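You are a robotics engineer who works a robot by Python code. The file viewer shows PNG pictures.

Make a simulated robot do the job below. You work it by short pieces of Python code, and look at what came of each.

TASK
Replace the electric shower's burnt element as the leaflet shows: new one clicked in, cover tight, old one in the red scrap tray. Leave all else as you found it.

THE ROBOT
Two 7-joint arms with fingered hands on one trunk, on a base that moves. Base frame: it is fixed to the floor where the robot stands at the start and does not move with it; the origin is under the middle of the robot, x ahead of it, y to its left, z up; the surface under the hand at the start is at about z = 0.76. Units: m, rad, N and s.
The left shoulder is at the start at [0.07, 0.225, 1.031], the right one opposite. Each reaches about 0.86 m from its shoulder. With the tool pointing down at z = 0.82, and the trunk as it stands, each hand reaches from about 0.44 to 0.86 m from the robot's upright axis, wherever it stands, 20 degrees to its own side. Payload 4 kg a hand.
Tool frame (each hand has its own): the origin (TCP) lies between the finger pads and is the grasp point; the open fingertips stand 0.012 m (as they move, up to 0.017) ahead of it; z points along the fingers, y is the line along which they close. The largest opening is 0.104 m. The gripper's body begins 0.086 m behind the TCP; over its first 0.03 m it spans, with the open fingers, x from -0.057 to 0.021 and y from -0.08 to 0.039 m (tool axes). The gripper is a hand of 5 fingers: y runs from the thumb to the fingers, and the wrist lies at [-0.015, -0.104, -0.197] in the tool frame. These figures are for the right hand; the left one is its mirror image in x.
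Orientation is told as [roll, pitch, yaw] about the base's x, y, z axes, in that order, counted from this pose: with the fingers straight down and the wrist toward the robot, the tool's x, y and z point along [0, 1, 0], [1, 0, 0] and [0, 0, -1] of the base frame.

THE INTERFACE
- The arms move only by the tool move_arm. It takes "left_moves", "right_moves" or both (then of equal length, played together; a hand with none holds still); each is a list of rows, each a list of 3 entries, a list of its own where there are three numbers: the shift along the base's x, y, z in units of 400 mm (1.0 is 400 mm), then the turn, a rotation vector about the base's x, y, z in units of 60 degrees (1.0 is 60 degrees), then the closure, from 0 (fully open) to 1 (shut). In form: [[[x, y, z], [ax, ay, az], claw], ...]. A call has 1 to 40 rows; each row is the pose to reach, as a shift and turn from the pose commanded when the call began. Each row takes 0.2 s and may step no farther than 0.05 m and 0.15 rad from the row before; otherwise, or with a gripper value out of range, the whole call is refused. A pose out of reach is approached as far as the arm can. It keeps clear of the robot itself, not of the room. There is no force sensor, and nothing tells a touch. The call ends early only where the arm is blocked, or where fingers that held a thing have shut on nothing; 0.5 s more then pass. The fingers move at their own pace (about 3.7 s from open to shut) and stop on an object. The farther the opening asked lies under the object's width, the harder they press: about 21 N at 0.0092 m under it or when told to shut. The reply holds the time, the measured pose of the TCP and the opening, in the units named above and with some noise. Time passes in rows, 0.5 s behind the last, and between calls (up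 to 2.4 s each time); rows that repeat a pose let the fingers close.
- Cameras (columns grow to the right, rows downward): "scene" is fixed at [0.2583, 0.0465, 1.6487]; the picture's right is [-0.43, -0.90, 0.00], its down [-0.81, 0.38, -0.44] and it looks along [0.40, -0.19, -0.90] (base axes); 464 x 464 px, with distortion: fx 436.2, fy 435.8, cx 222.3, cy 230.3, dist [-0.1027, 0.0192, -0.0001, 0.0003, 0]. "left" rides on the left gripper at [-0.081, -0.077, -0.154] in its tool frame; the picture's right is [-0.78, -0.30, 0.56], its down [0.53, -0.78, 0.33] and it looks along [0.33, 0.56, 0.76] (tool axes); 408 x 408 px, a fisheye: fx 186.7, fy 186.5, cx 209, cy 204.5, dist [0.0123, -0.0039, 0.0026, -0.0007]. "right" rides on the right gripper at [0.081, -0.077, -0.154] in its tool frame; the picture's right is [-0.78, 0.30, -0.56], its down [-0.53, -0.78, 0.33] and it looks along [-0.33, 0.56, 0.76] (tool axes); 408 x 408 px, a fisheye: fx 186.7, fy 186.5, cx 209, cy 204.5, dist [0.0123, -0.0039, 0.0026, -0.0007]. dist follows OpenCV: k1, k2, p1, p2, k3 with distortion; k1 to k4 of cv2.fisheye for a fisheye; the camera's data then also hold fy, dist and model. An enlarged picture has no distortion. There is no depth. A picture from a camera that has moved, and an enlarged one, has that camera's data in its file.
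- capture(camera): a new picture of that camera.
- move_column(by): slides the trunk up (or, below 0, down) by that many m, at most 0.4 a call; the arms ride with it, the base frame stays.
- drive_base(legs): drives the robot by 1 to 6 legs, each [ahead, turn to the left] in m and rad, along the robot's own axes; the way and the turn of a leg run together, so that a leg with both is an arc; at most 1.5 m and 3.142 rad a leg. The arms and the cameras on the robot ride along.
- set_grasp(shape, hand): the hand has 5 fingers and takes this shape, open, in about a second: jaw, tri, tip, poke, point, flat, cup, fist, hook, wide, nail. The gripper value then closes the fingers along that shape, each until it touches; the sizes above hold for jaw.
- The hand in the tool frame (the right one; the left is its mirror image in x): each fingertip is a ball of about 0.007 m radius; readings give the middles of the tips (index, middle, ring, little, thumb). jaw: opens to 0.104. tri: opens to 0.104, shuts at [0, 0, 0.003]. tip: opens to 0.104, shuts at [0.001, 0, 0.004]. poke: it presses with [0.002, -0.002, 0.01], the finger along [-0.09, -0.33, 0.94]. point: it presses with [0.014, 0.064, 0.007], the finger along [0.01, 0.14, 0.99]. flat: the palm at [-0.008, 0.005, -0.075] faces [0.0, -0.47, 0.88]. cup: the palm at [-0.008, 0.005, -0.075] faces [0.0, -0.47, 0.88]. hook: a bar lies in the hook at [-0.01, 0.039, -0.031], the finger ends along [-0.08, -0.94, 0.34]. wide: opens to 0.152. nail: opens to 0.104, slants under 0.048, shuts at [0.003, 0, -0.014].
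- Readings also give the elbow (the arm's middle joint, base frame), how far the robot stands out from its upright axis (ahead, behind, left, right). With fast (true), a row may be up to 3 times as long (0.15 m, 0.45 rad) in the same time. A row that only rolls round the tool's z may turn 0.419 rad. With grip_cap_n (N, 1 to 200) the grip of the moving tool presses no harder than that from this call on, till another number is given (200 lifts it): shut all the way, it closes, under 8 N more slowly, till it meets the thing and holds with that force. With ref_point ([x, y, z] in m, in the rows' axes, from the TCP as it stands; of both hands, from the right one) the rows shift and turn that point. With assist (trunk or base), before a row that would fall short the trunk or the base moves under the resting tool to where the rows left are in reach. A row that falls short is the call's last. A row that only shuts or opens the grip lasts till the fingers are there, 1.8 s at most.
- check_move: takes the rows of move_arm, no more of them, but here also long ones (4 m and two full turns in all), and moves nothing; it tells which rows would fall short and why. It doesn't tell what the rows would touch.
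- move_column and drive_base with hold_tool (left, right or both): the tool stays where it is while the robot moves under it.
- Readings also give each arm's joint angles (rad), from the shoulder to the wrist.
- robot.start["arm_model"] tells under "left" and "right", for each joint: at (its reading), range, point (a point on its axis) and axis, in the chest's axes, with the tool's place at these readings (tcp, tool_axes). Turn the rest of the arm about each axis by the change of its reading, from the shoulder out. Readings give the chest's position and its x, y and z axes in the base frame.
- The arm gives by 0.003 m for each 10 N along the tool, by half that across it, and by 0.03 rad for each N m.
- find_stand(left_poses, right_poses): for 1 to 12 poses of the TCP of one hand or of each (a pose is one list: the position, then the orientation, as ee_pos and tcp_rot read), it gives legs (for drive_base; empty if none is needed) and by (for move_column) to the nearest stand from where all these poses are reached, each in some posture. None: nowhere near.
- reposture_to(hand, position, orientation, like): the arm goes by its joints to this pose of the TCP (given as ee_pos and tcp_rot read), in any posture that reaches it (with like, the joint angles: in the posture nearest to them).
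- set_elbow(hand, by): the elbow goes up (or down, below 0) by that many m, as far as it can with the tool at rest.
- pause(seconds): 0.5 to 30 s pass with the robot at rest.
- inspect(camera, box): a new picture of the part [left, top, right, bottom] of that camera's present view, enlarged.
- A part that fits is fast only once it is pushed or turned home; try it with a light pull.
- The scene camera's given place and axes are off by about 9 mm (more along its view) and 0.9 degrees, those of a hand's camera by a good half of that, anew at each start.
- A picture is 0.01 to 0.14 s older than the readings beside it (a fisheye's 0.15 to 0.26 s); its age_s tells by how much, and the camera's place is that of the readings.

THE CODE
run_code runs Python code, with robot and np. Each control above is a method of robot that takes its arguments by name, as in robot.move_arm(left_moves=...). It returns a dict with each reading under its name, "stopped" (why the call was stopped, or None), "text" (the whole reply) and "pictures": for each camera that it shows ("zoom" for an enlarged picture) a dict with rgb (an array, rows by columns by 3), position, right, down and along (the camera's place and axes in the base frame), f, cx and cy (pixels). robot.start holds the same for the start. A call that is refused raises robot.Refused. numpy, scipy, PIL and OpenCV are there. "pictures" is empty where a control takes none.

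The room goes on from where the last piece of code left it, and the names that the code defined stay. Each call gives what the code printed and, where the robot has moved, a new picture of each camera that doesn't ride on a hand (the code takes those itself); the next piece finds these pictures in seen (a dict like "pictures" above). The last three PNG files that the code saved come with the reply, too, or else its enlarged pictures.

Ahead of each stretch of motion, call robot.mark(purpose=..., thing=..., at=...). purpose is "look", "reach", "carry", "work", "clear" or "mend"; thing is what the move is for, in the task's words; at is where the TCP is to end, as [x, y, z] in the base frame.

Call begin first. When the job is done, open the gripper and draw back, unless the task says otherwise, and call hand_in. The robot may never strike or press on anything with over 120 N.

Request:
begin()

```text
The code runs in /workdir/runs/start0.
t: 0.0
left_ee_pos: [0.5988, 0.0721, 0.9092]
left_tcp_rot: [0.001, 0.002, 0.0]
left_width: 0.1036
left_shape: jaw
left_fingertips: [[-0.0062, 0.0576, 0.0025], [0.0111, 0.0598, 0.0032], [0.0275, 0.0606, -0.0001], [0.0431, 0.0569, -0.0194], [-0.0008, -0.0588, 0.0024]]
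left_joint angles: [0.969, -0.021, -0.408, 1.698, 0.119, -2.0, 0.445]
left_elbow: [0.3523, 0.2111, 0.8576]
right_ee_pos: [0.4881, -0.3898, 1.0029]
right_tcp_rot: [0.0, 0.0, 0.0]
right_width: 0.1035
right_shape: jaw
right_fingertips: [[0.0057, 0.0581, 0.0028], [-0.0109, 0.0588, 0.0045], [-0.0279, 0.0591, 0.0001], [-0.0433, 0.0567, -0.0193], [0.0003, -0.0587, 0.0021]]
right_joint angles: [1.129, 1.216, -0.442, 1.925, -1.843, 1.738, -2.653]
right_elbow: [0.1867, -0.5294, 0.9921]
trunk travel left (down, up): [-0.526, 0.414]
robot x, y, heading: [-0.0016, 0.0024, -0.002]
stands out: [0.676, 0.27, 0.308, 0.608]
chest position: [-0.0003, 0.0005, 1.0312]
chest axes: [[1.0, 0.0, -0.0002], [0.0, 1.0, 0.0002], [0.0002, -0.0002, 1.0]]
at 0 s; pictures: scene
```

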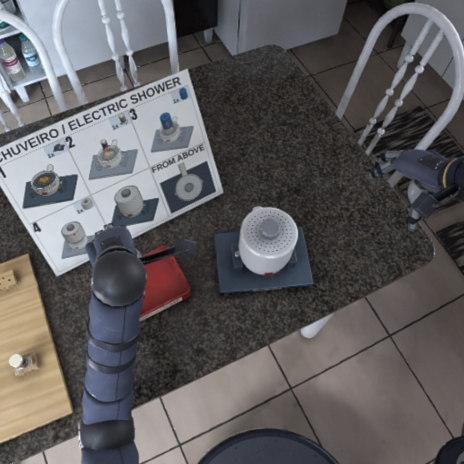

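```python
from PIL import Image
import cv2
def save(p,name,scale=1):
    im=Image.fromarray(np.array(p['rgb']).astype(np.uint8))
    if scale!=1: im=im.resize((int(im.width*scale),int(im.height*scale)),Image.LANCZOS)
    im.save(name)
print(robot.start.keys())
r=robot.inspect(camera='scene',box=[0,60,230,290]); z=r['pictures']['zoom']; print(z['rgb'].shape,{k:v for k,v in z.items() if k!='rgb'}); save(z,'a.png',2)
r=robot.inspect(camera='scene',box=[205,185,325,305]); z=r['pictures']['zoom'];save(z,'b.png',2)
r=robot.inspect(camera='scene',box=[0,240,200,440]); z=r['pictures']['zoom'];save(z,'c.png',2)
print(r['text'])
print(robot.start['arm_model'])
```

```text
dict_keys(['stopped', 'text', 't', 'left_ee_pos', 'left_tcp_rot', 'left_width', 'left_shape', 'left_fingertips', 'left_joint angles', 'left_elbow', 'right_ee_pos', 'right_tcp_rot', 'right_width', 'right_shape', 'right_fingertips', 'right_joint angles', 'right_elbow', 'trunk travel left (down, up)', 'robot x, y, heading', 'stands out', 'chest position', 'chest axes', 'pictures', 'arm_model'])
(464, 464, 3) {'position': array([0.2583, 0.0465, 1.6487]), 'right': array([-0.4258, -0.9048,  0.    ]), 'down': array([-0.8137,  0.3829, -0.4374]), 'along': array([ 0.3957, -0.1862, -0.8993]), 'f': 843.2, 'cx': 448.8, 'cy': 344.4, 'age_s': 0.073}
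2.19 times; it has an f, cx and cy of its own
{'left': {'at': [0.96831, -0.02147, -0.40911, 1.69768, 0.11816, -2.00067, 0.44558], 'range': [[-1.15192, 2.96706], [-0.40143, 2.56563], [-2.56563, 2.56563], [0.03491, 2.51327], [-2.86234, 2.86234], [-2.00713, 2.00713], [-3.00197, 3.00197]], 'point': [[0.0698, 0.1552, 0.0001], [0.0698, 0.2252, 0.0], [0.1514, 0.223, -0.056], [0.352, 0.2101, -0.1716], [0.4097, 0.1698, -0.099], [0.495, 0.0873, 0.0753], [0.5281, 0.0873, 0.0313]], 'axis': [[0.0, -1.0, 0.0002], [0.5665, 0.0001, 0.8241], [-0.8239, 0.0216, 0.5664], [-0.2416, -0.9173, -0.3165], [-0.4044, 0.3916, -0.8265], [-0.3438, -0.9025, -0.2594], [-0.6019, -0.0002, 0.7986]], 'slides': [False, False, False, False, False, False, False], 'tcp': [0.5994, 0.0723, -0.122], 'tool_axes': [[-0.0004, 1.0, 0.0], [1.0, 0.0004, 0.0001], [0.0001, 0.0, -1.0]]}, 'right': {'at': [1.12853, 1.21719, -0.44209, 1.92423, -1.84342, 1.73782, -2.6522], 'range': [[-1.15192, 2.96706], [-0.40143, 2.56563], [-2.56563, 2.56563], [0.03491, 2.51327], [-2.86234, 2.86234], [-2.00713, 2.00713], [-3.00197, 3.00197]], 'point': [[0.0698, -0.1548, 0.0001], [0.0698, -0.2248, 0.0001], [0.1008, -0.3177, -0.0145], [0.1881, -0.5315, -0.0358], [0.2581, -0.502, 0.031], [0.3836, -0.4043, 0.1694], [0.4167, -0.4043, 0.1255]], 'axis': [[0.0, -1.0, 0.0002], [-0.4279, -0.0001, -0.9038], [0.3129, -0.9382, -0.148], [-0.5833, -0.3128, 0.7496], [0.5949, 0.4638, 0.6565], [-0.3755, 0.8825, -0.2832], [0.6019, -0.0001, -0.7986]], 'slides': [False, False, False, False, False, False, False], 'tcp': [0.488, -0.3893, -0.0279], 'tool_axes': [[-0.0001, 1.0, -0.0002], [1.0, 0.0001, 0.0001], [0.0001, -0.0002, -1.0]]}}
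at 0 s; pictures: a.png, b.png, c.png
```

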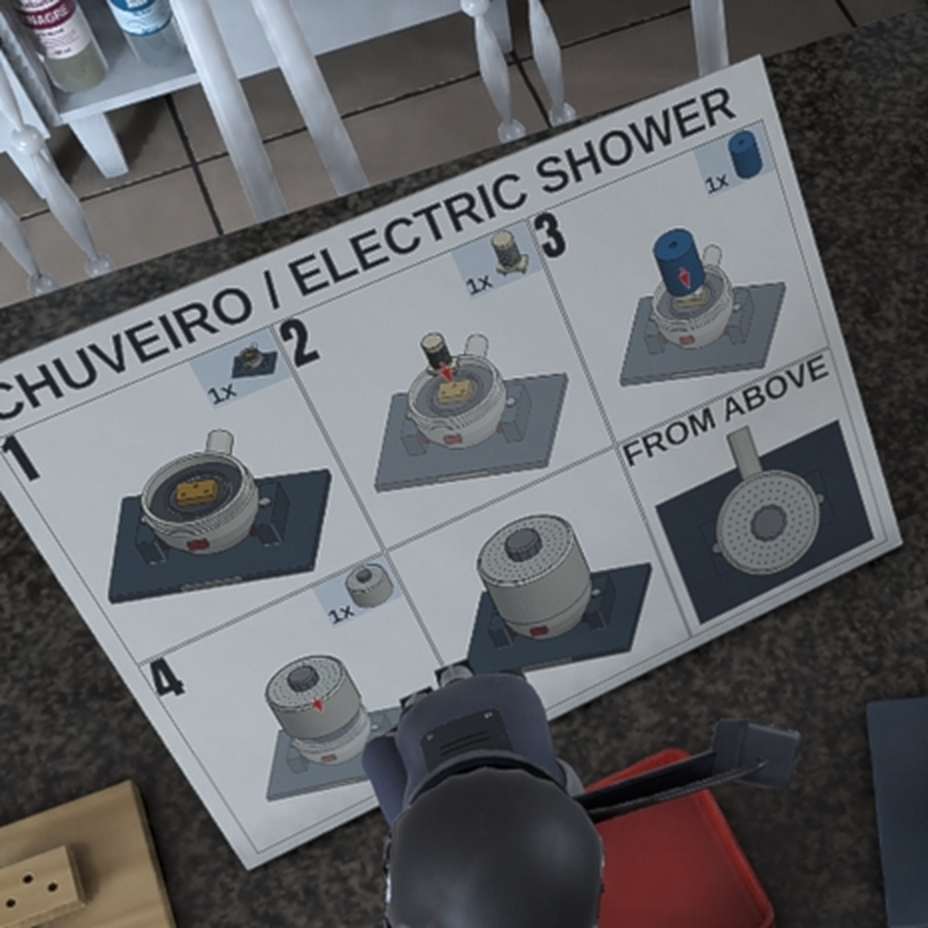

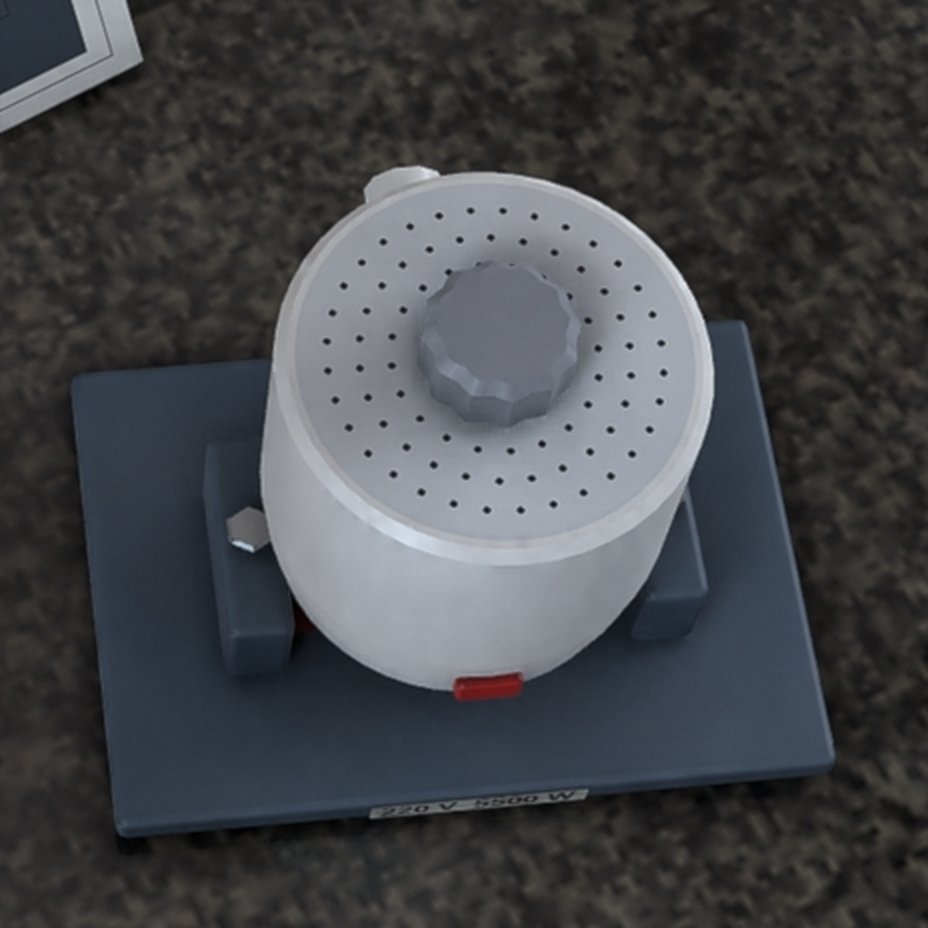

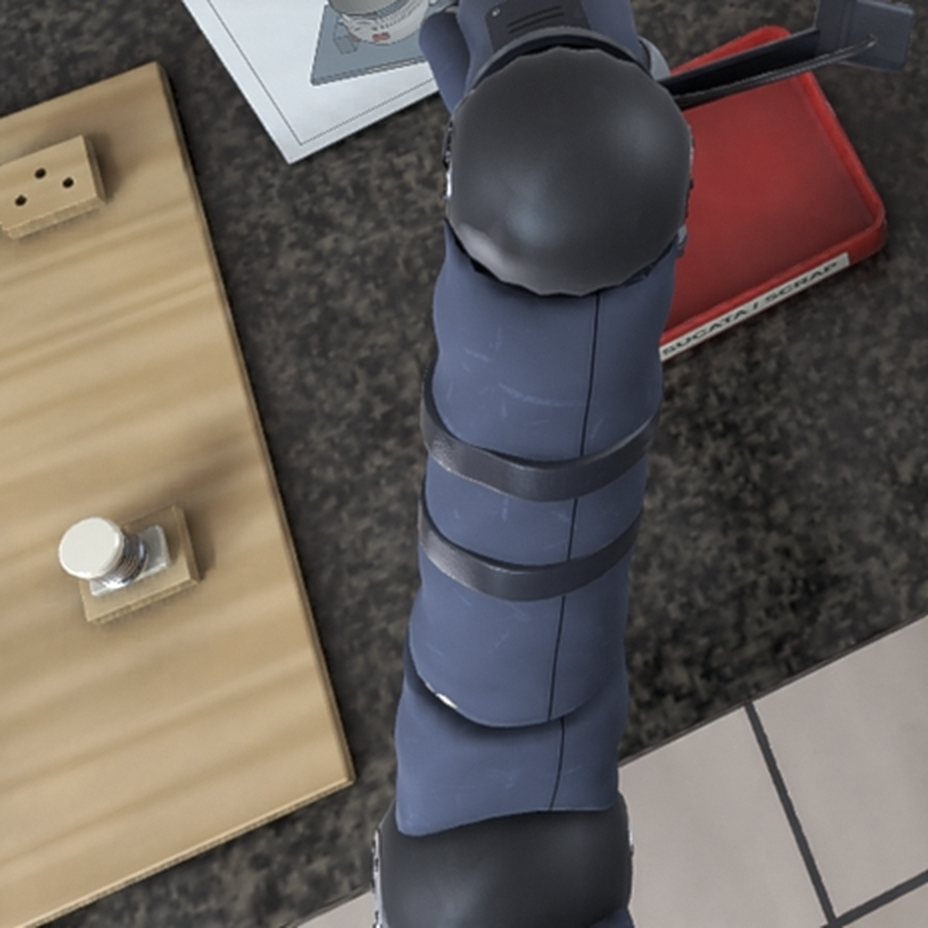

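```python
def zoom(cam,box,name,scale=2):
    r=robot.inspect(camera=cam,box=box); z=r['pictures']['zoom']; save(z,name,scale); return z
zoom('scene',[10,135,90,215],'a.png')
zoom('scene',[75,110,155,190],'b.png')
zoom('scene',[130,80,210,160],'c.png')
```

```text
at 0 s; pictures: a.png, b.png, c.png
```

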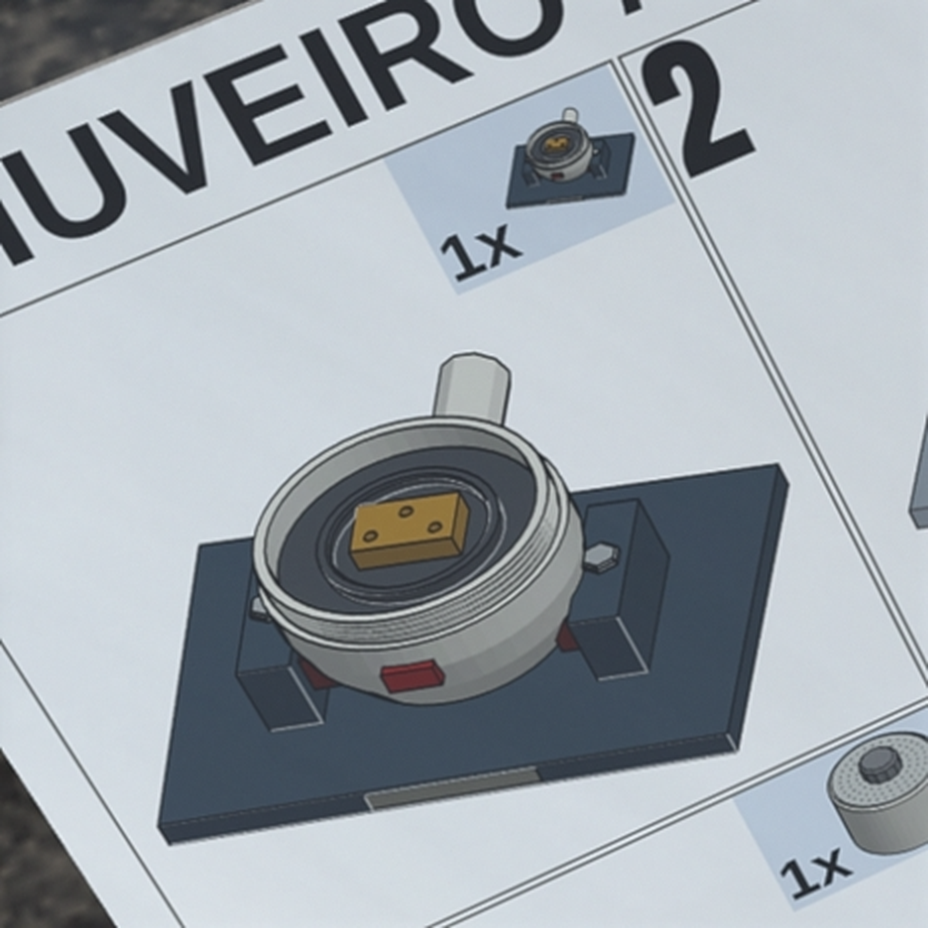

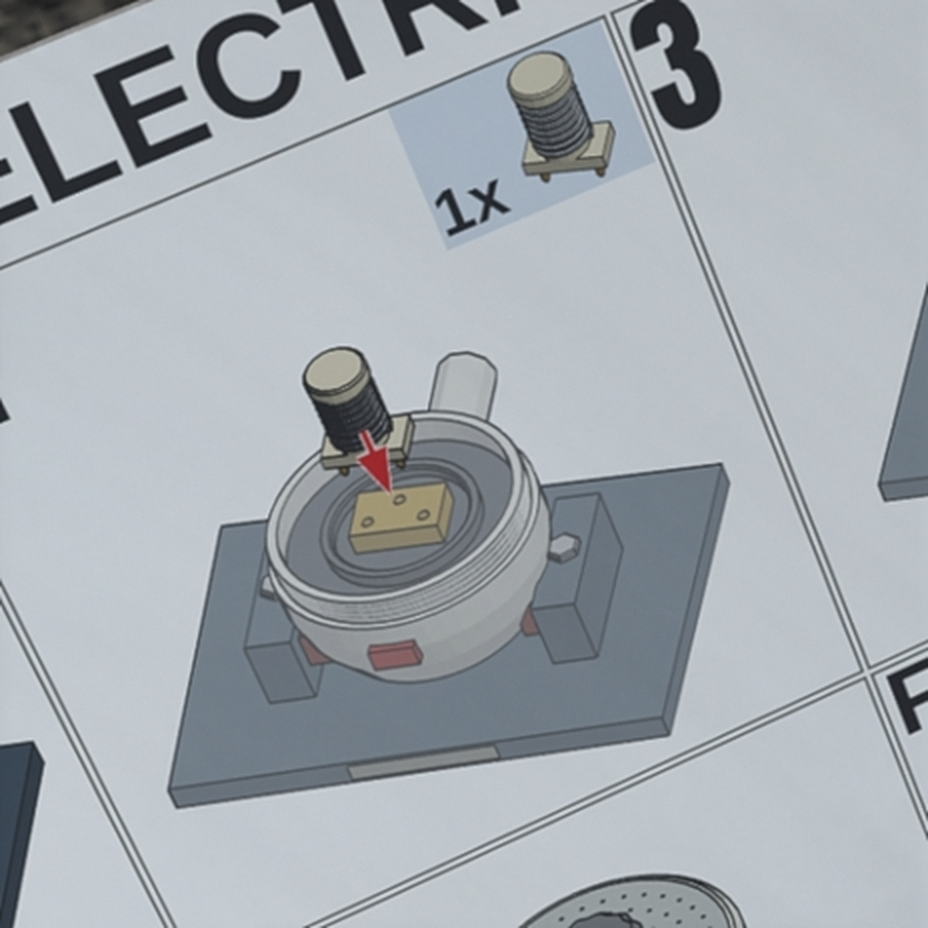

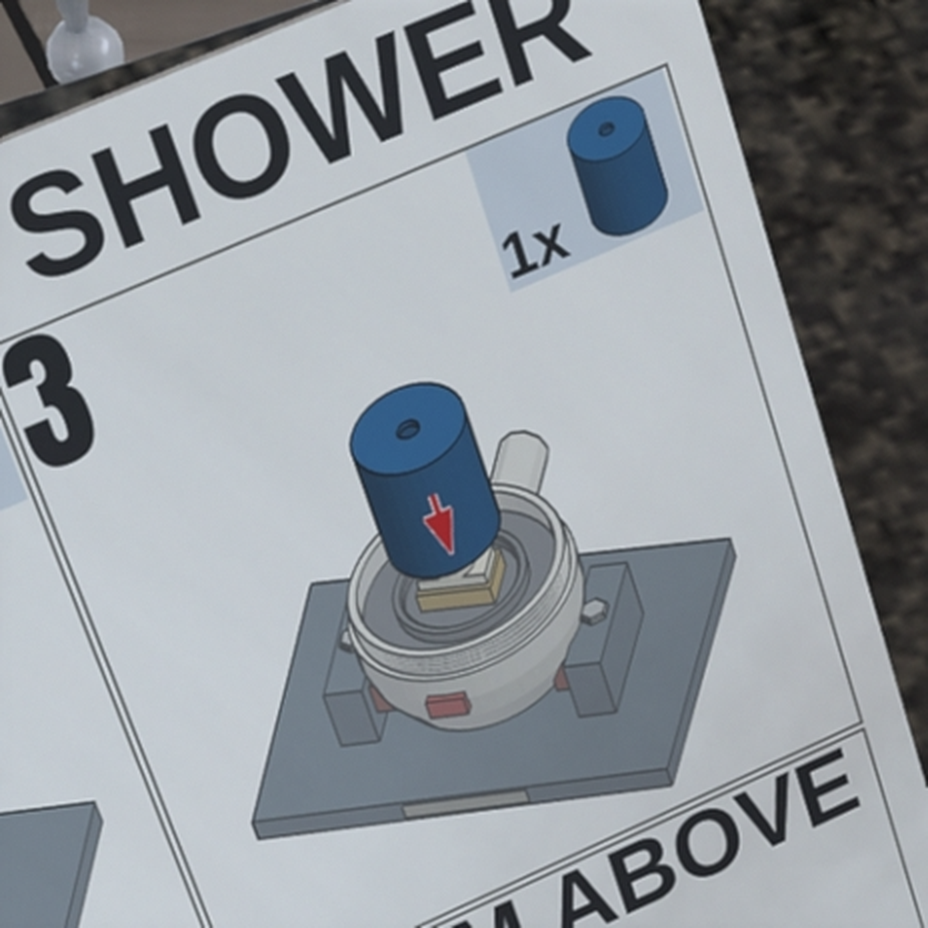

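```python
def cap(cam,name=None,scale=2):
    r=robot.capture(camera=cam); p=r['pictures'][cam]
    if name: save(p,name,scale)
    return p
L0=cap('left','a.png'); R0=cap('right','b.png'); S0=cap('scene')
print({k:v for k,v in L0.items() if k!='rgb'});print({k:v for k,v in S0.items() if k!='rgb'})
zoom('scene',[45,175,165,295],'c.png')
```

```text
{'position': array([ 0.5218, -0.0104,  1.0626]), 'right': array([-0.2966, -0.7756, -0.5572]), 'down': array([-0.7762,  0.5357, -0.3326]), 'along': array([ 0.5564,  0.3338, -0.7609]), 'f': 186.7, 'cx': 209.0, 'cy': 204.5, 'fy': 186.5, 'dist': array([ 0.0123, -0.0039,  0.0026, -0.0007]), 'model': 'fisheye', 'age_s': 0.247}
{'position': array([0.2583, 0.0465, 1.6487]), 'right': array([-0.4258, -0.9048,  0.    ]), 'down': array([-0.8137,  0.3829, -0.4374]), 'along': array([ 0.3957, -0.1862, -0.8993]), 'f': 436.2, 'cx': 222.3, 'cy': 230.3, 'fy': 435.8, 'dist': array([-1.027e-01,  1.920e-02, -1.000e-04,  3.000e-04,  0.000e+00]), 'model': 'radial', 'age_s': 0.073}
at 0 s; pictures: a.png, b.png, c.png
```

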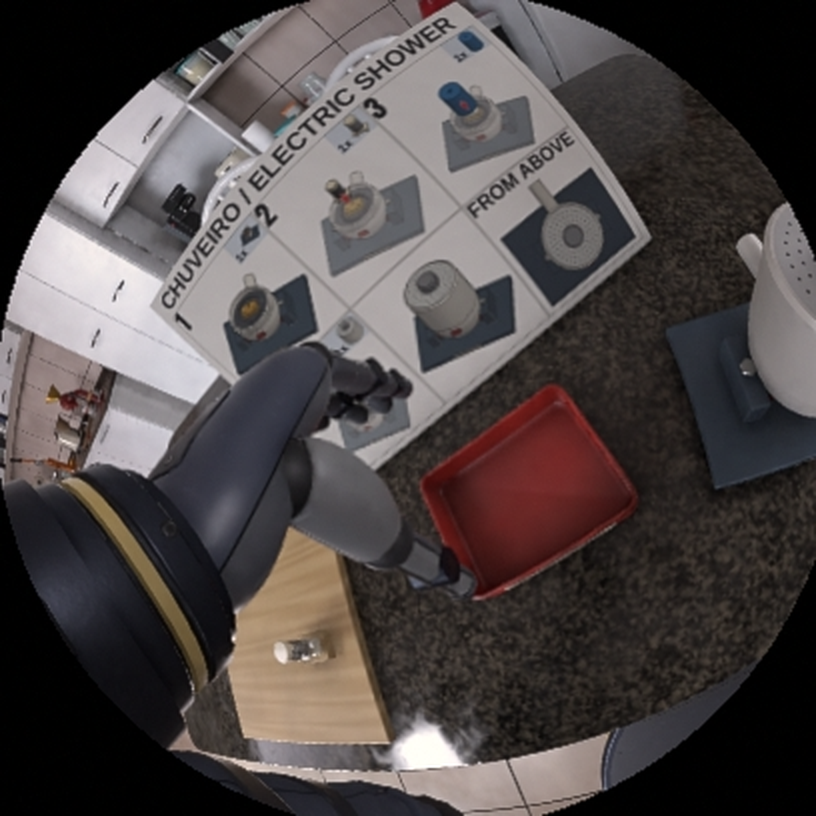

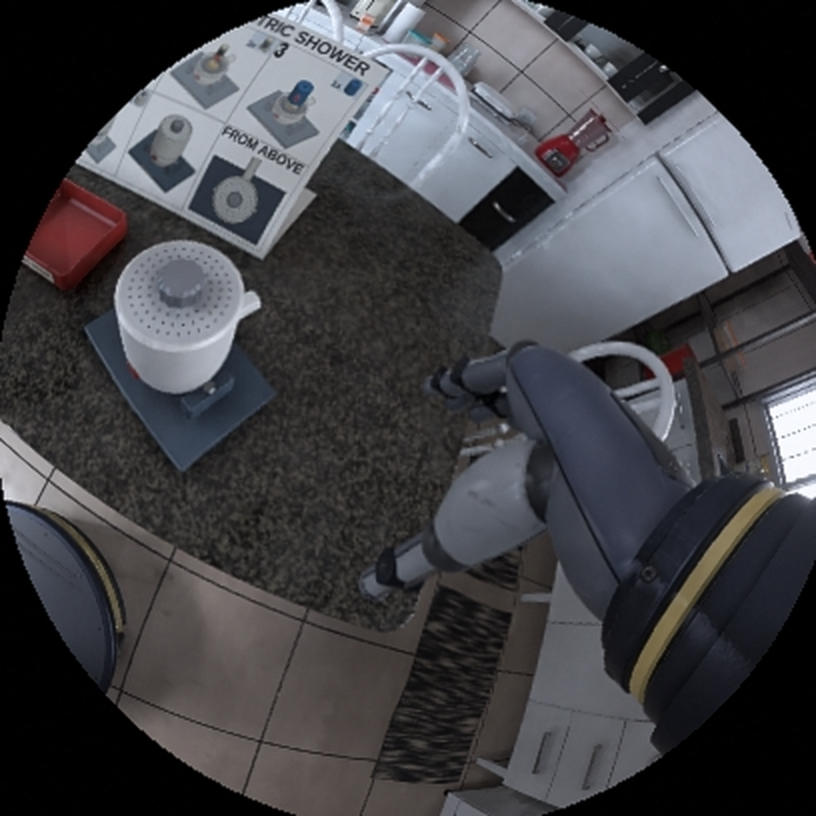

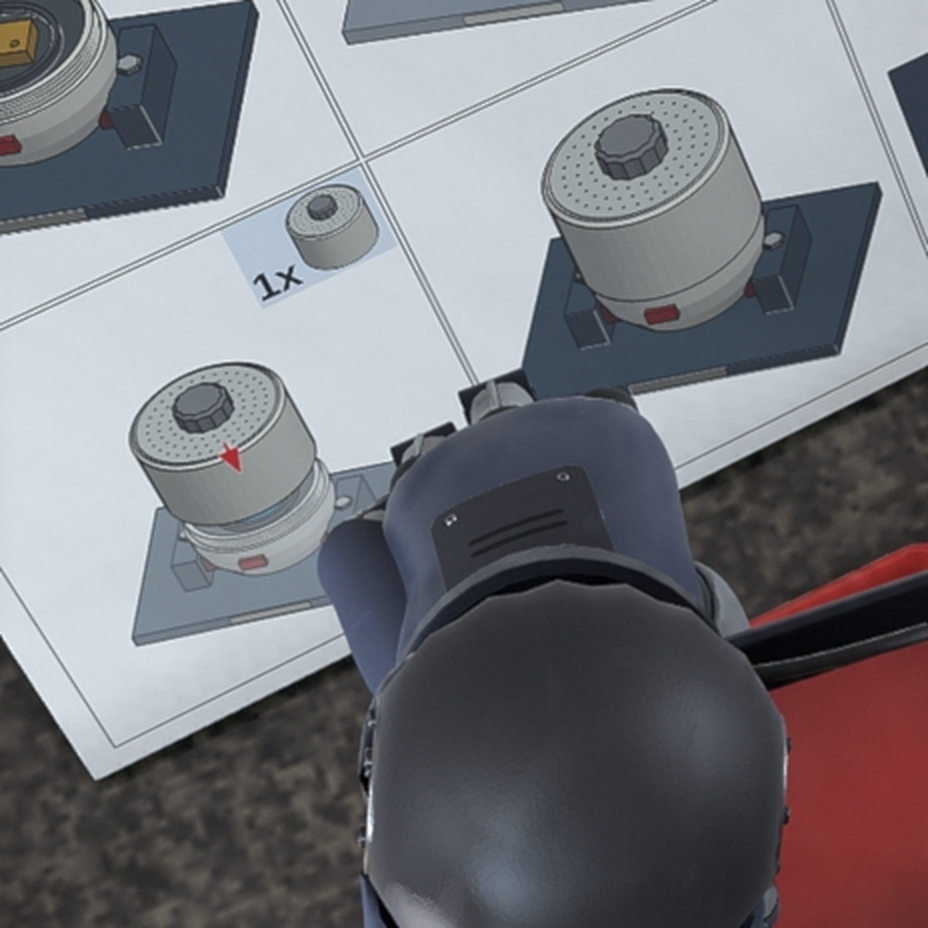

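```python
zl=zoom('left',[85,250,215,380],'a.png')
ze=zoom('scene',[0,335,60,395],'b.png')
zh=zoom('scene',[0,250,60,310],'c.png')
```

```text
at 0 s; pictures: a.png, b.png, c.png
```

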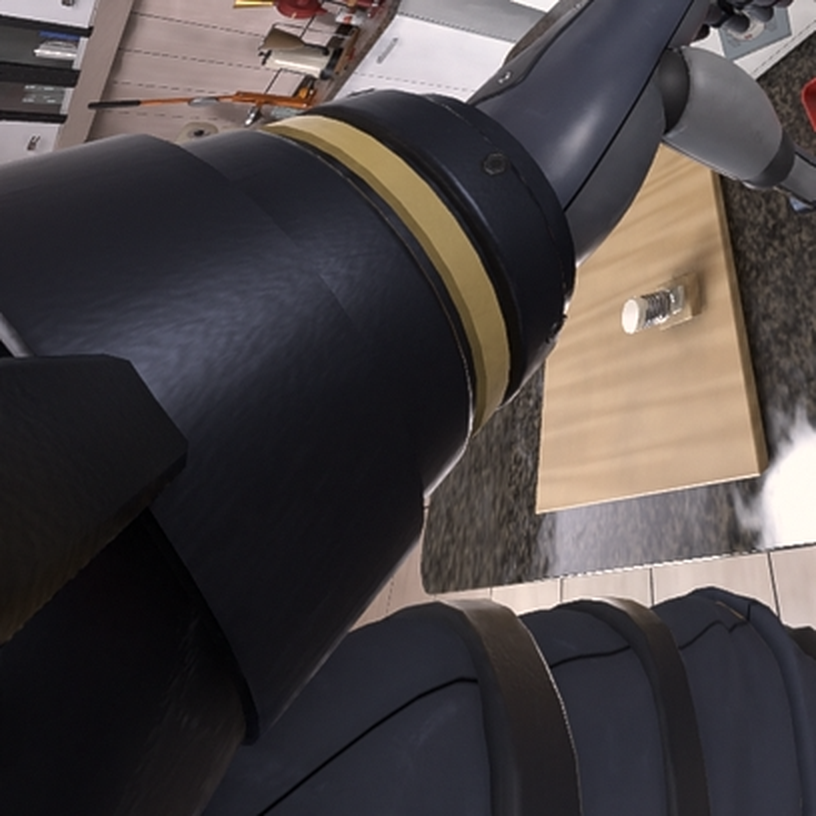

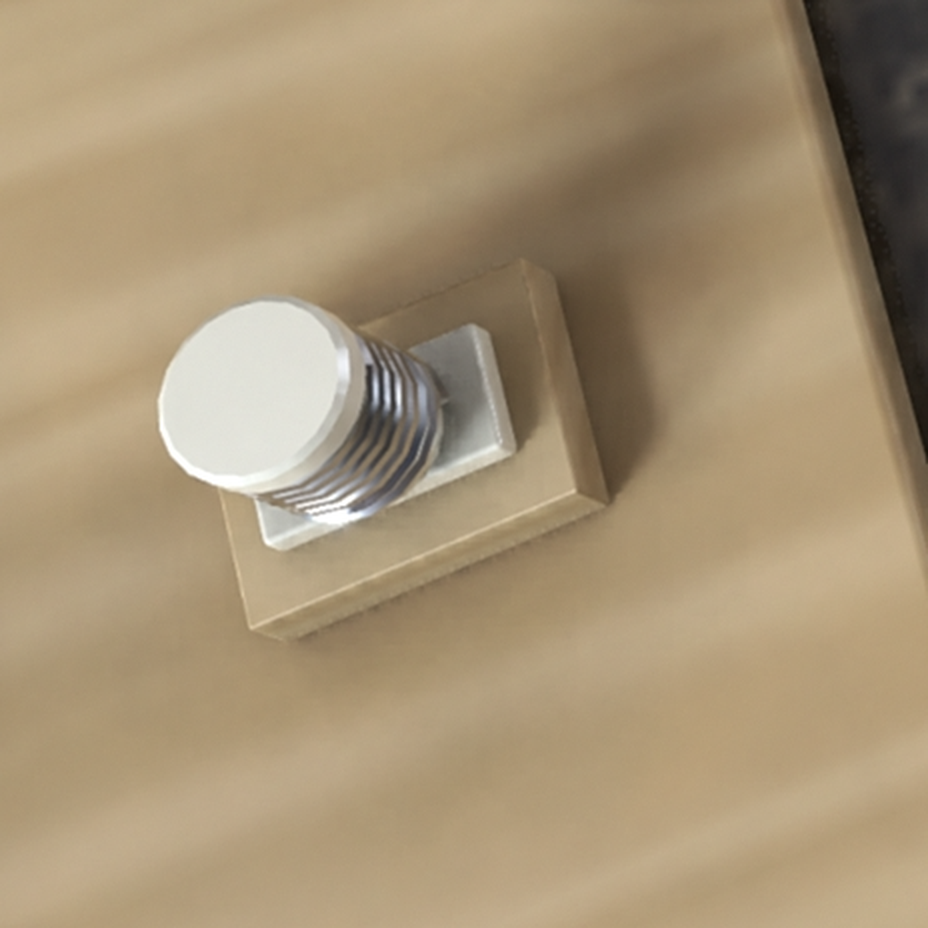

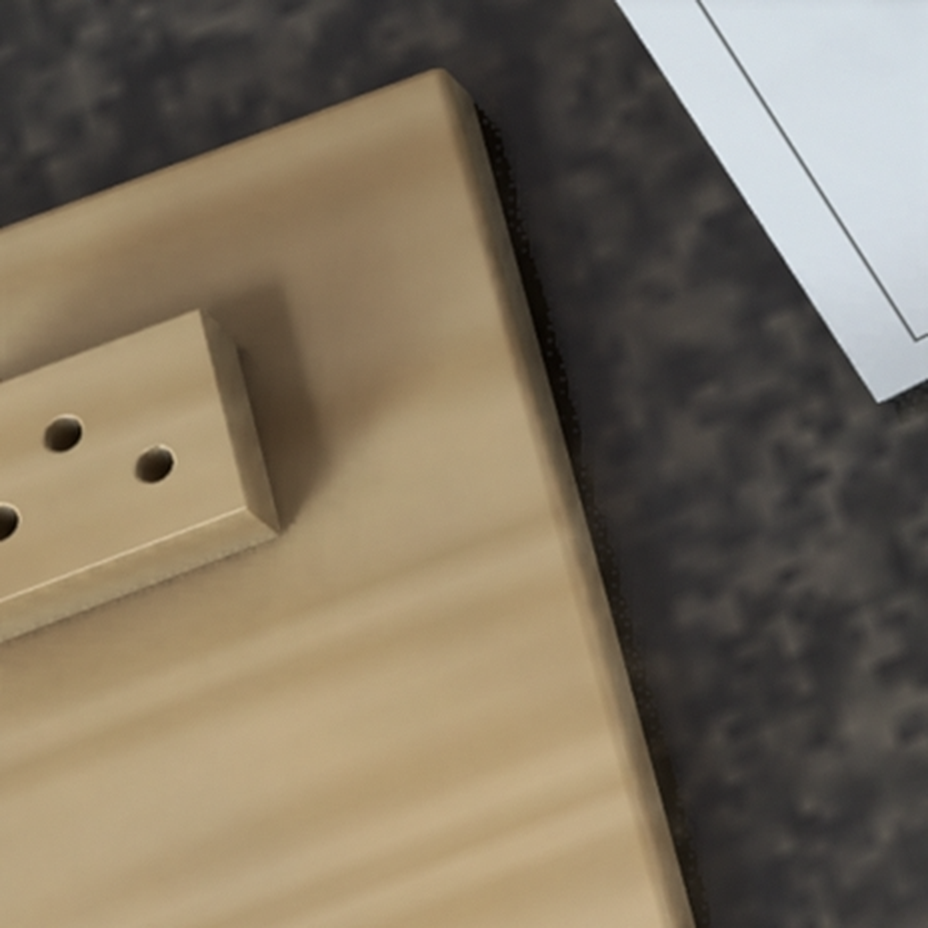

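```python
z1=zoom('left',[185,255,255,325],'a.png')
zr=zoom('right',[35,115,155,235],'b.png')
zl2=zoom('left',[130,305,170,345],'c.png')
```

```text
at 0 s; pictures: a.png, b.png, c.png
```

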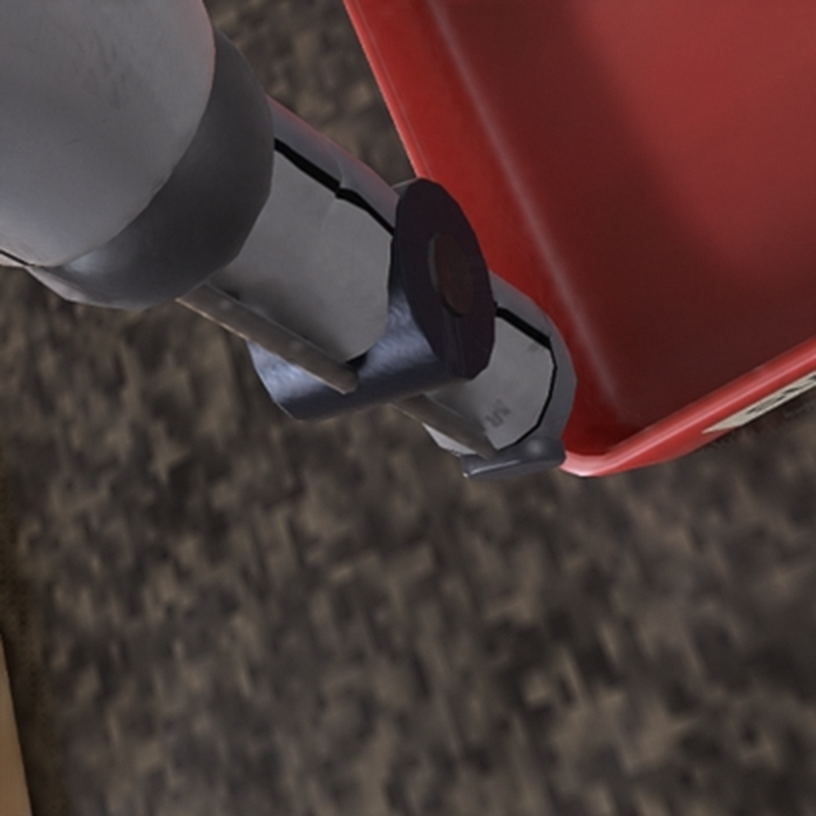

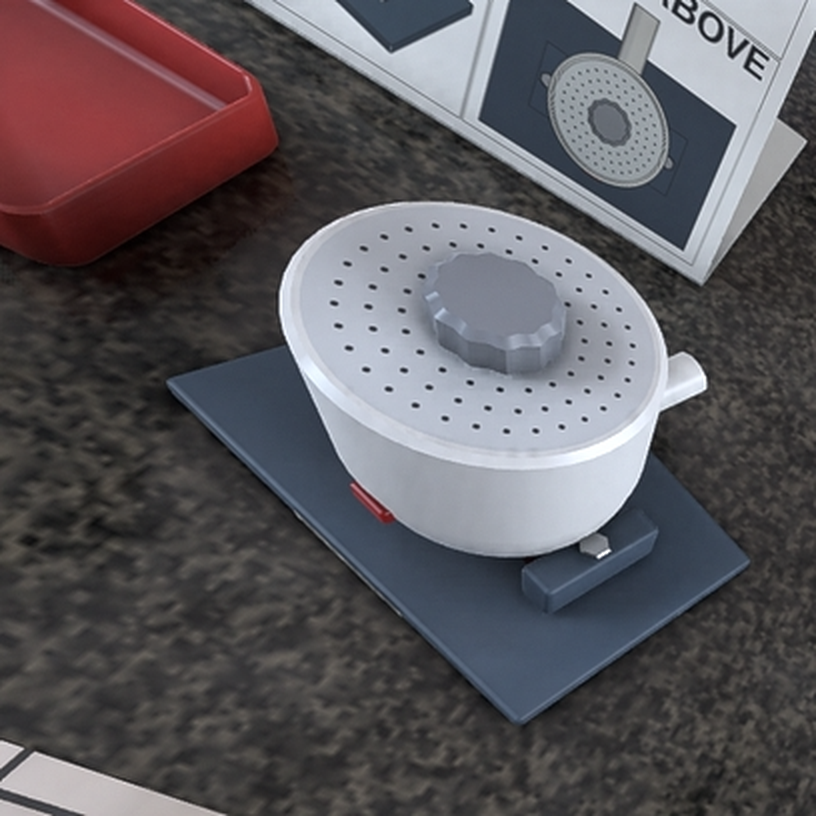

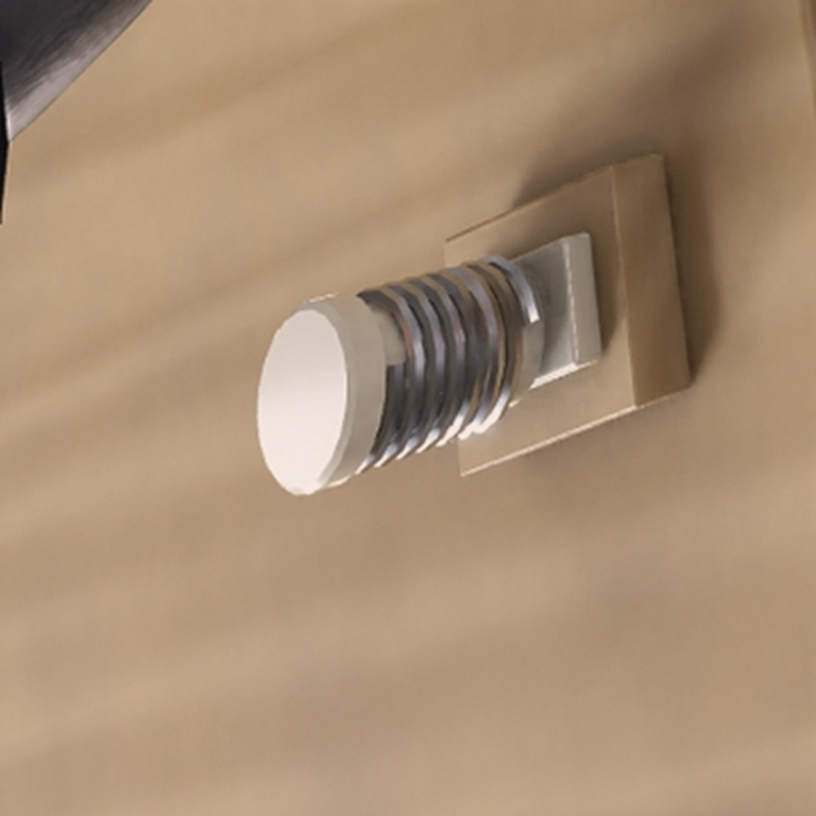

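```python
from scipy.spatial.transform import Rotation as Rot
from scipy.optimize import least_squares
np.set_printoptions(precision=4,suppress=True,linewidth=160)
def ray(p,u,v,s=2):
    u=(u+0.5)/s-0.5; v=(v+0.5)/s-0.5
    fx=p['f']; fy=p.get('fy',fx)
    K=np.array([[fx,0,p['cx']],[0,fy,p['cy']],[0,0,1]],float)
    m=p.get('model')
    pt=np.array([[[u,v]]],float)
    if m=='fisheye':
        x=(u-p['cx'])/fx;y=(v-p['cy'])/fy; td=np.hypot(x,y); t=td;k=p['dist']
        for _ in range(20): t=td/(1+k[0]*t**2+k[1]*t**4+k[2]*t**6+k[3]*t**8)
        d=np.array([x/td*np.sin(t),y/td*np.sin(t),np.cos(t)])
    elif m=='radial':
        x,y=cv2.undistortPoints(pt,K,np.array(p['dist'],float))[0,0]; d=np.array([x,y,1])
    else: d=np.array([(u-p['cx'])/fx,(v-p['cy'])/fy,1])
    D=d[0]*np.array(p['right'])+d[1]*np.array(p['down'])+d[2]*np.array(p['along'])
    return np.array(p['position'],float),D/np.linalg.norm(D)
def proj(p,X,s=2):
    X=np.atleast_2d(X)-np.array(p['position'])
    c=np.stack([X@np.array(p['right']),X@np.array(p['down']),X@np.array(p['along'])],1)
    fx=p['f']; fy=p.get('fy',fx); m=p.get('model')
    if m=='fisheye':
        r=np.hypot(c[:,0],c[:,1]); t=np.arctan2(r,c[:,2]);k=p['dist']
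        td=t*(1+k[0]*t**2+k[1]*t**4+k[2]*t**6+k[3]*t**8); x=c[:,0]/r*td;y=c[:,1]/r*td
    else:
        x=c[:,0]/c[:,2];y=c[:,1]/c[:,2]
        if m=='radial':
            k=p['dist'];r2=x*x+y*y;g=1+k[0]*r2+k[1]*r2**2
            x,y=x*g+2*k[2]*x*y+k[3]*(r2+2*x*x),y*g+k[2]*(r2+2*y*y)+2*k[3]*x*y
    return (np.stack([x*fx+p['cx'],y*fy+p['cy']],1)+0.5)*s-0.5
def onz(p,u,v,z,s=2):
    o,d=ray(p,u,v,s); return o+d*(z-o[2])/d[2]
def tri(*rs):
    A=np.zeros((3,3));b=np.zeros(3)
    for o,d in rs:
        M=np.eye(3)-np.outer(d,d);A+=M;b+=M@o
    X=np.linalg.solve(A,b)
    return X,[round(float(np.linalg.norm(np.cross(X-o,d))),4) for o,d in rs]
zs=robot.inspect(camera='scene',box=[205,185,325,305])['pictures']['zoom']
print('knob',tri(ray(zs,499,328),ray(zr,495,298)))
print('plate FL',tri(ray(zs,118,826),ray(zr,168,380)))
print('plate FR',tri(ray(zs,832,762),ray(zr,519,720)))
print('plate BR',tri(ray(zs,743,322),ray(zr,748,563)))
print('leaflet corner',tri(ray(zs,142,62),ray(zr,703,284)))
print('el top',tri(ray(ze,250,388),ray(zl2,302,400)))
print('holder corner',tri(ray(ze,577,490),ray(zl2,635,406)))
print('holder corner',tri(ray(ze,522,259),ray(zl2,611,168)))
print('holder corner',tri(ray(ze,250,628),ray(zl2,463,474)))
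print('holder low',tri(ray(ze,609,503),ray(zl2,691,386)))
print('plate FL L',tri(ray(zs,118,826),ray(L0,716,488)),tri(ray(zr,168,380),ray(L0,716,488)))
print('plate BL L',tri(ray(zs,74,378),ray(L0,667,326)))
print('leaflet corner L',tri(ray(zs,142,62),ray(L0,651,237)),tri(ray(zr,703,284),ray(L0,651,237)))
```

```text
knob (array([ 0.5574, -0.1928,  0.9114]), [0.0072, 0.0072])
plate FL (array([ 0.5281, -0.0723,  0.7558]), [0.0077, 0.0077])
plate FR (array([ 0.4648, -0.265 ,  0.741 ]), [0.0096, 0.0096])
plate BR (array([ 0.5892, -0.3073,  0.7651]), [0.0101, 0.0101])
leaflet corner (array([ 0.7437, -0.1856,  0.7666]), [0.0095, 0.0095])
el top (array([0.5445, 0.3503, 0.812 ]), [0.0008, 0.0008])
holder corner (array([0.5281, 0.3297, 0.7644]), [0.0006, 0.0006])
holder corner (array([0.5626, 0.3289, 0.7644]), [0.0004, 0.0004])
holder corner (array([0.5286, 0.3748, 0.7645]), [0.0012, 0.0012])
holder low (array([0.5282, 0.3301, 0.7516]), [0.0007, 0.0007])
plate FL L (array([ 0.5291, -0.0798,  0.7319]), [0.0051, 0.0051]) (array([ 0.5312, -0.0774,  0.767 ]), [0.0015, 0.0015])
plate BL L (array([ 0.6354, -0.1084,  0.8068]), [0.0069, 0.0069])
leaflet corner L (array([ 0.7278, -0.1717,  0.7884]), [0.0059, 0.0059]) (array([ 0.7579, -0.1865,  0.7602]), [0.002, 0.002])
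at 0 s; pictures: 018_zoom.png
```

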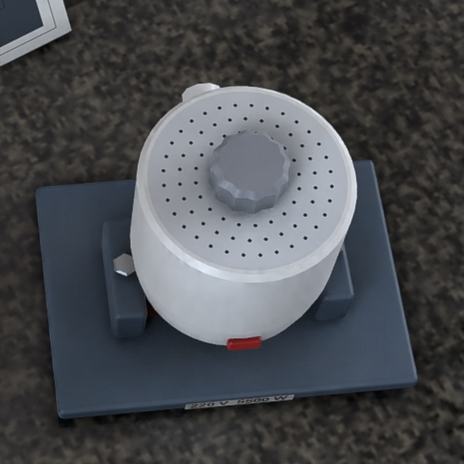

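```python
import time
R0m=np.array([[0,1,0],[1,0,0],[0,0,-1]],float).T
def Rtool(rpy): return Rot.from_euler('xyz',rpy).as_matrix()@R0m
def Rcam(p): 
    M=np.stack([p['right'],p['down'],p['along']],1); return Rot.from_matrix(M).as_matrix()
t0=time.time()
for i in range(4):
    r=robot.capture(camera='right'); p=r['pictures']['right']; print(list(r.keys()),p['position'],p['along'],p['right'])
print(time.time()-t0)
print(r['text'])
for h,P in (('left',L0),('right',R0)):
    Rt=Rtool(robot.start[h+'_tcp_rot']); pt=np.array(robot.start[h+'_ee_pos'])
    print(Rt.T@(P['position']-pt)); print((Rt.T@Rcam(P)).T)
```

```text
['stopped', 'text', 'taken', 'pictures'] [ 0.4112 -0.3095  1.1564] [ 0.5556 -0.3335 -0.7617] [ 0.2973 -0.7758  0.5565]
['stopped', 'text', 'taken', 'pictures'] [ 0.4112 -0.3095  1.1564] [ 0.5556 -0.3335 -0.7617] [ 0.2973 -0.7758  0.5565]
['stopped', 'text', 'taken', 'pictures'] [ 0.4112 -0.3095  1.1564] [ 0.5556 -0.3335 -0.7617] [ 0.2973 -0.7758  0.5565]
['stopped', 'text', 'taken', 'pictures'] [ 0.4112 -0.3095  1.1564] [ 0.5556 -0.3335 -0.7617] [ 0.2973 -0.7758  0.5565]
3.2764103412628174
taken
[-0.0823 -0.0773 -0.1533]
[[-0.7762 -0.2955  0.557 ]
 [ 0.5354 -0.7755  0.3347]
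 [ 0.3331  0.5579  0.7601]]
[ 0.0803 -0.0769 -0.1535]
[[-0.7758  0.2973 -0.5565]
 [-0.5357 -0.7765  0.3318]
 [-0.3335  0.5556  0.7617]]
at 0 s; pictures: none, as the robot has not moved
```

```python
def getview(cam,boxes=None,n=4):
    base=cap(cam)
    W=base['rgb'].shape[0]
    if boxes is None:
        st=W/n; boxes=[[max(0,int(i*st-4)),max(0,int(j*st-4)),min(W,int((i+1)*st+4)),min(W,int((j+1)*st+4))] for i in range(n) for j in range(n)]
    tiles=[]
    for b in boxes:
        try: tiles.append(robot.inspect(camera=cam,box=[int(x) for x in b])['pictures']['zoom'])
        except robot.Refused as e: print('ref',b,e)
    return dict(cam=cam,base=base,tiles=tiles,pos=np.array(base['position'],float),R=Rcam(base))
VS=getview('scene'); VL=getview('left',n=5); VR=getview('right',n=5)
print([(round(t['f']),round(t['cx']),round(t['cy'])) for t in VL['tiles']])
print([t['along'] for t in VL['tiles']][:5])
CORR={'scene':np.zeros(6),'left':np.zeros(6),'right':np.zeros(6)}
def cpose(cam,pos,R,c=None):
    c=CORR[cam] if c is None else c
    return pos+R@c[:3], R@Rot.from_rotvec(c[3:]).as_matrix()
def sample(V,X):
    pos,R=cpose(V['cam'],V['pos'],V['R'])
    sh=X.shape[:-1]; c=(X.reshape(-1,3)-pos)@R
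    Xn=c@V['R'].T+V['pos']
    uv=proj(V['base'],Xn,1).astype(np.float32).reshape(sh+(2,))
    out=cv2.remap(np.array(V['base']['rgb'],np.uint8),uv[...,0],uv[...,1],cv2.INTER_CUBIC)
    best=np.zeros(sh)
    for t in V['tiles']:
        H,W=t['rgb'].shape[:2]
        uv=proj(t,Xn,1).astype(np.float32).reshape(sh+(2,))
        fr=((Xn-t['position'])@t['along']).reshape(sh)>0
        ok=fr&(uv[...,0]>1)&(uv[...,0]<W-2)&(uv[...,1]>1)&(uv[...,1]<H-2)&(t['f']>best)
        if ok.any():
            im=cv2.remap(np.array(t['rgb'],np.uint8),uv[...,0],uv[...,1],cv2.INTER_CUBIC)
            out[ok]=im[ok]; best[ok]=t['f']
    return out
def grid(x1,y1,nx,ny,res,z):
    xs=x1-np.arange(nx)*res; ys=y1-np.arange(ny)*res
    return np.stack(list(np.meshgrid(xs,ys,indexing='ij'))+[np.full((nx,ny),z)],-1)
G=grid(0.95,0.6,650,1150,0.001,0.76)
for V,n in ((VS,'a'),(VL,'b'),(VR,'c')): Image.fromarray(sample(V,G)).save(n+'.png')
```

```text
[(328, 704, 704), (214, 459, 459), (95, 204, 204), (213, 456, -48), (323, 692, -284), (217, 465, 465), (494, 522, 508), (637, 553, 208), (499, 523, -94), (217, 465, -58), (329, 223, 652), (648, 228, 540), (819, 230, 208), (655, 228, -126), (332, 222, -241), (209, -41, 448), (527, -86, 516), (676, -114, 208), (534, -88, -104), (209, -40, -40), (308, -253, 661), (213, -50, 457), (358, -247, 208), (212, -47, -47), (307, -251, -251)]
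[array([ 0.5564,  0.3338, -0.7609]), array([ 0.5564,  0.3338, -0.7609]), array([ 0.5564,  0.3338, -0.7609]), array([ 0.5564,  0.3338, -0.7609]), array([ 0.5564,  0.3338, -0.7609])]
at 0 s; pictures: a.png, b.png, c.png
```

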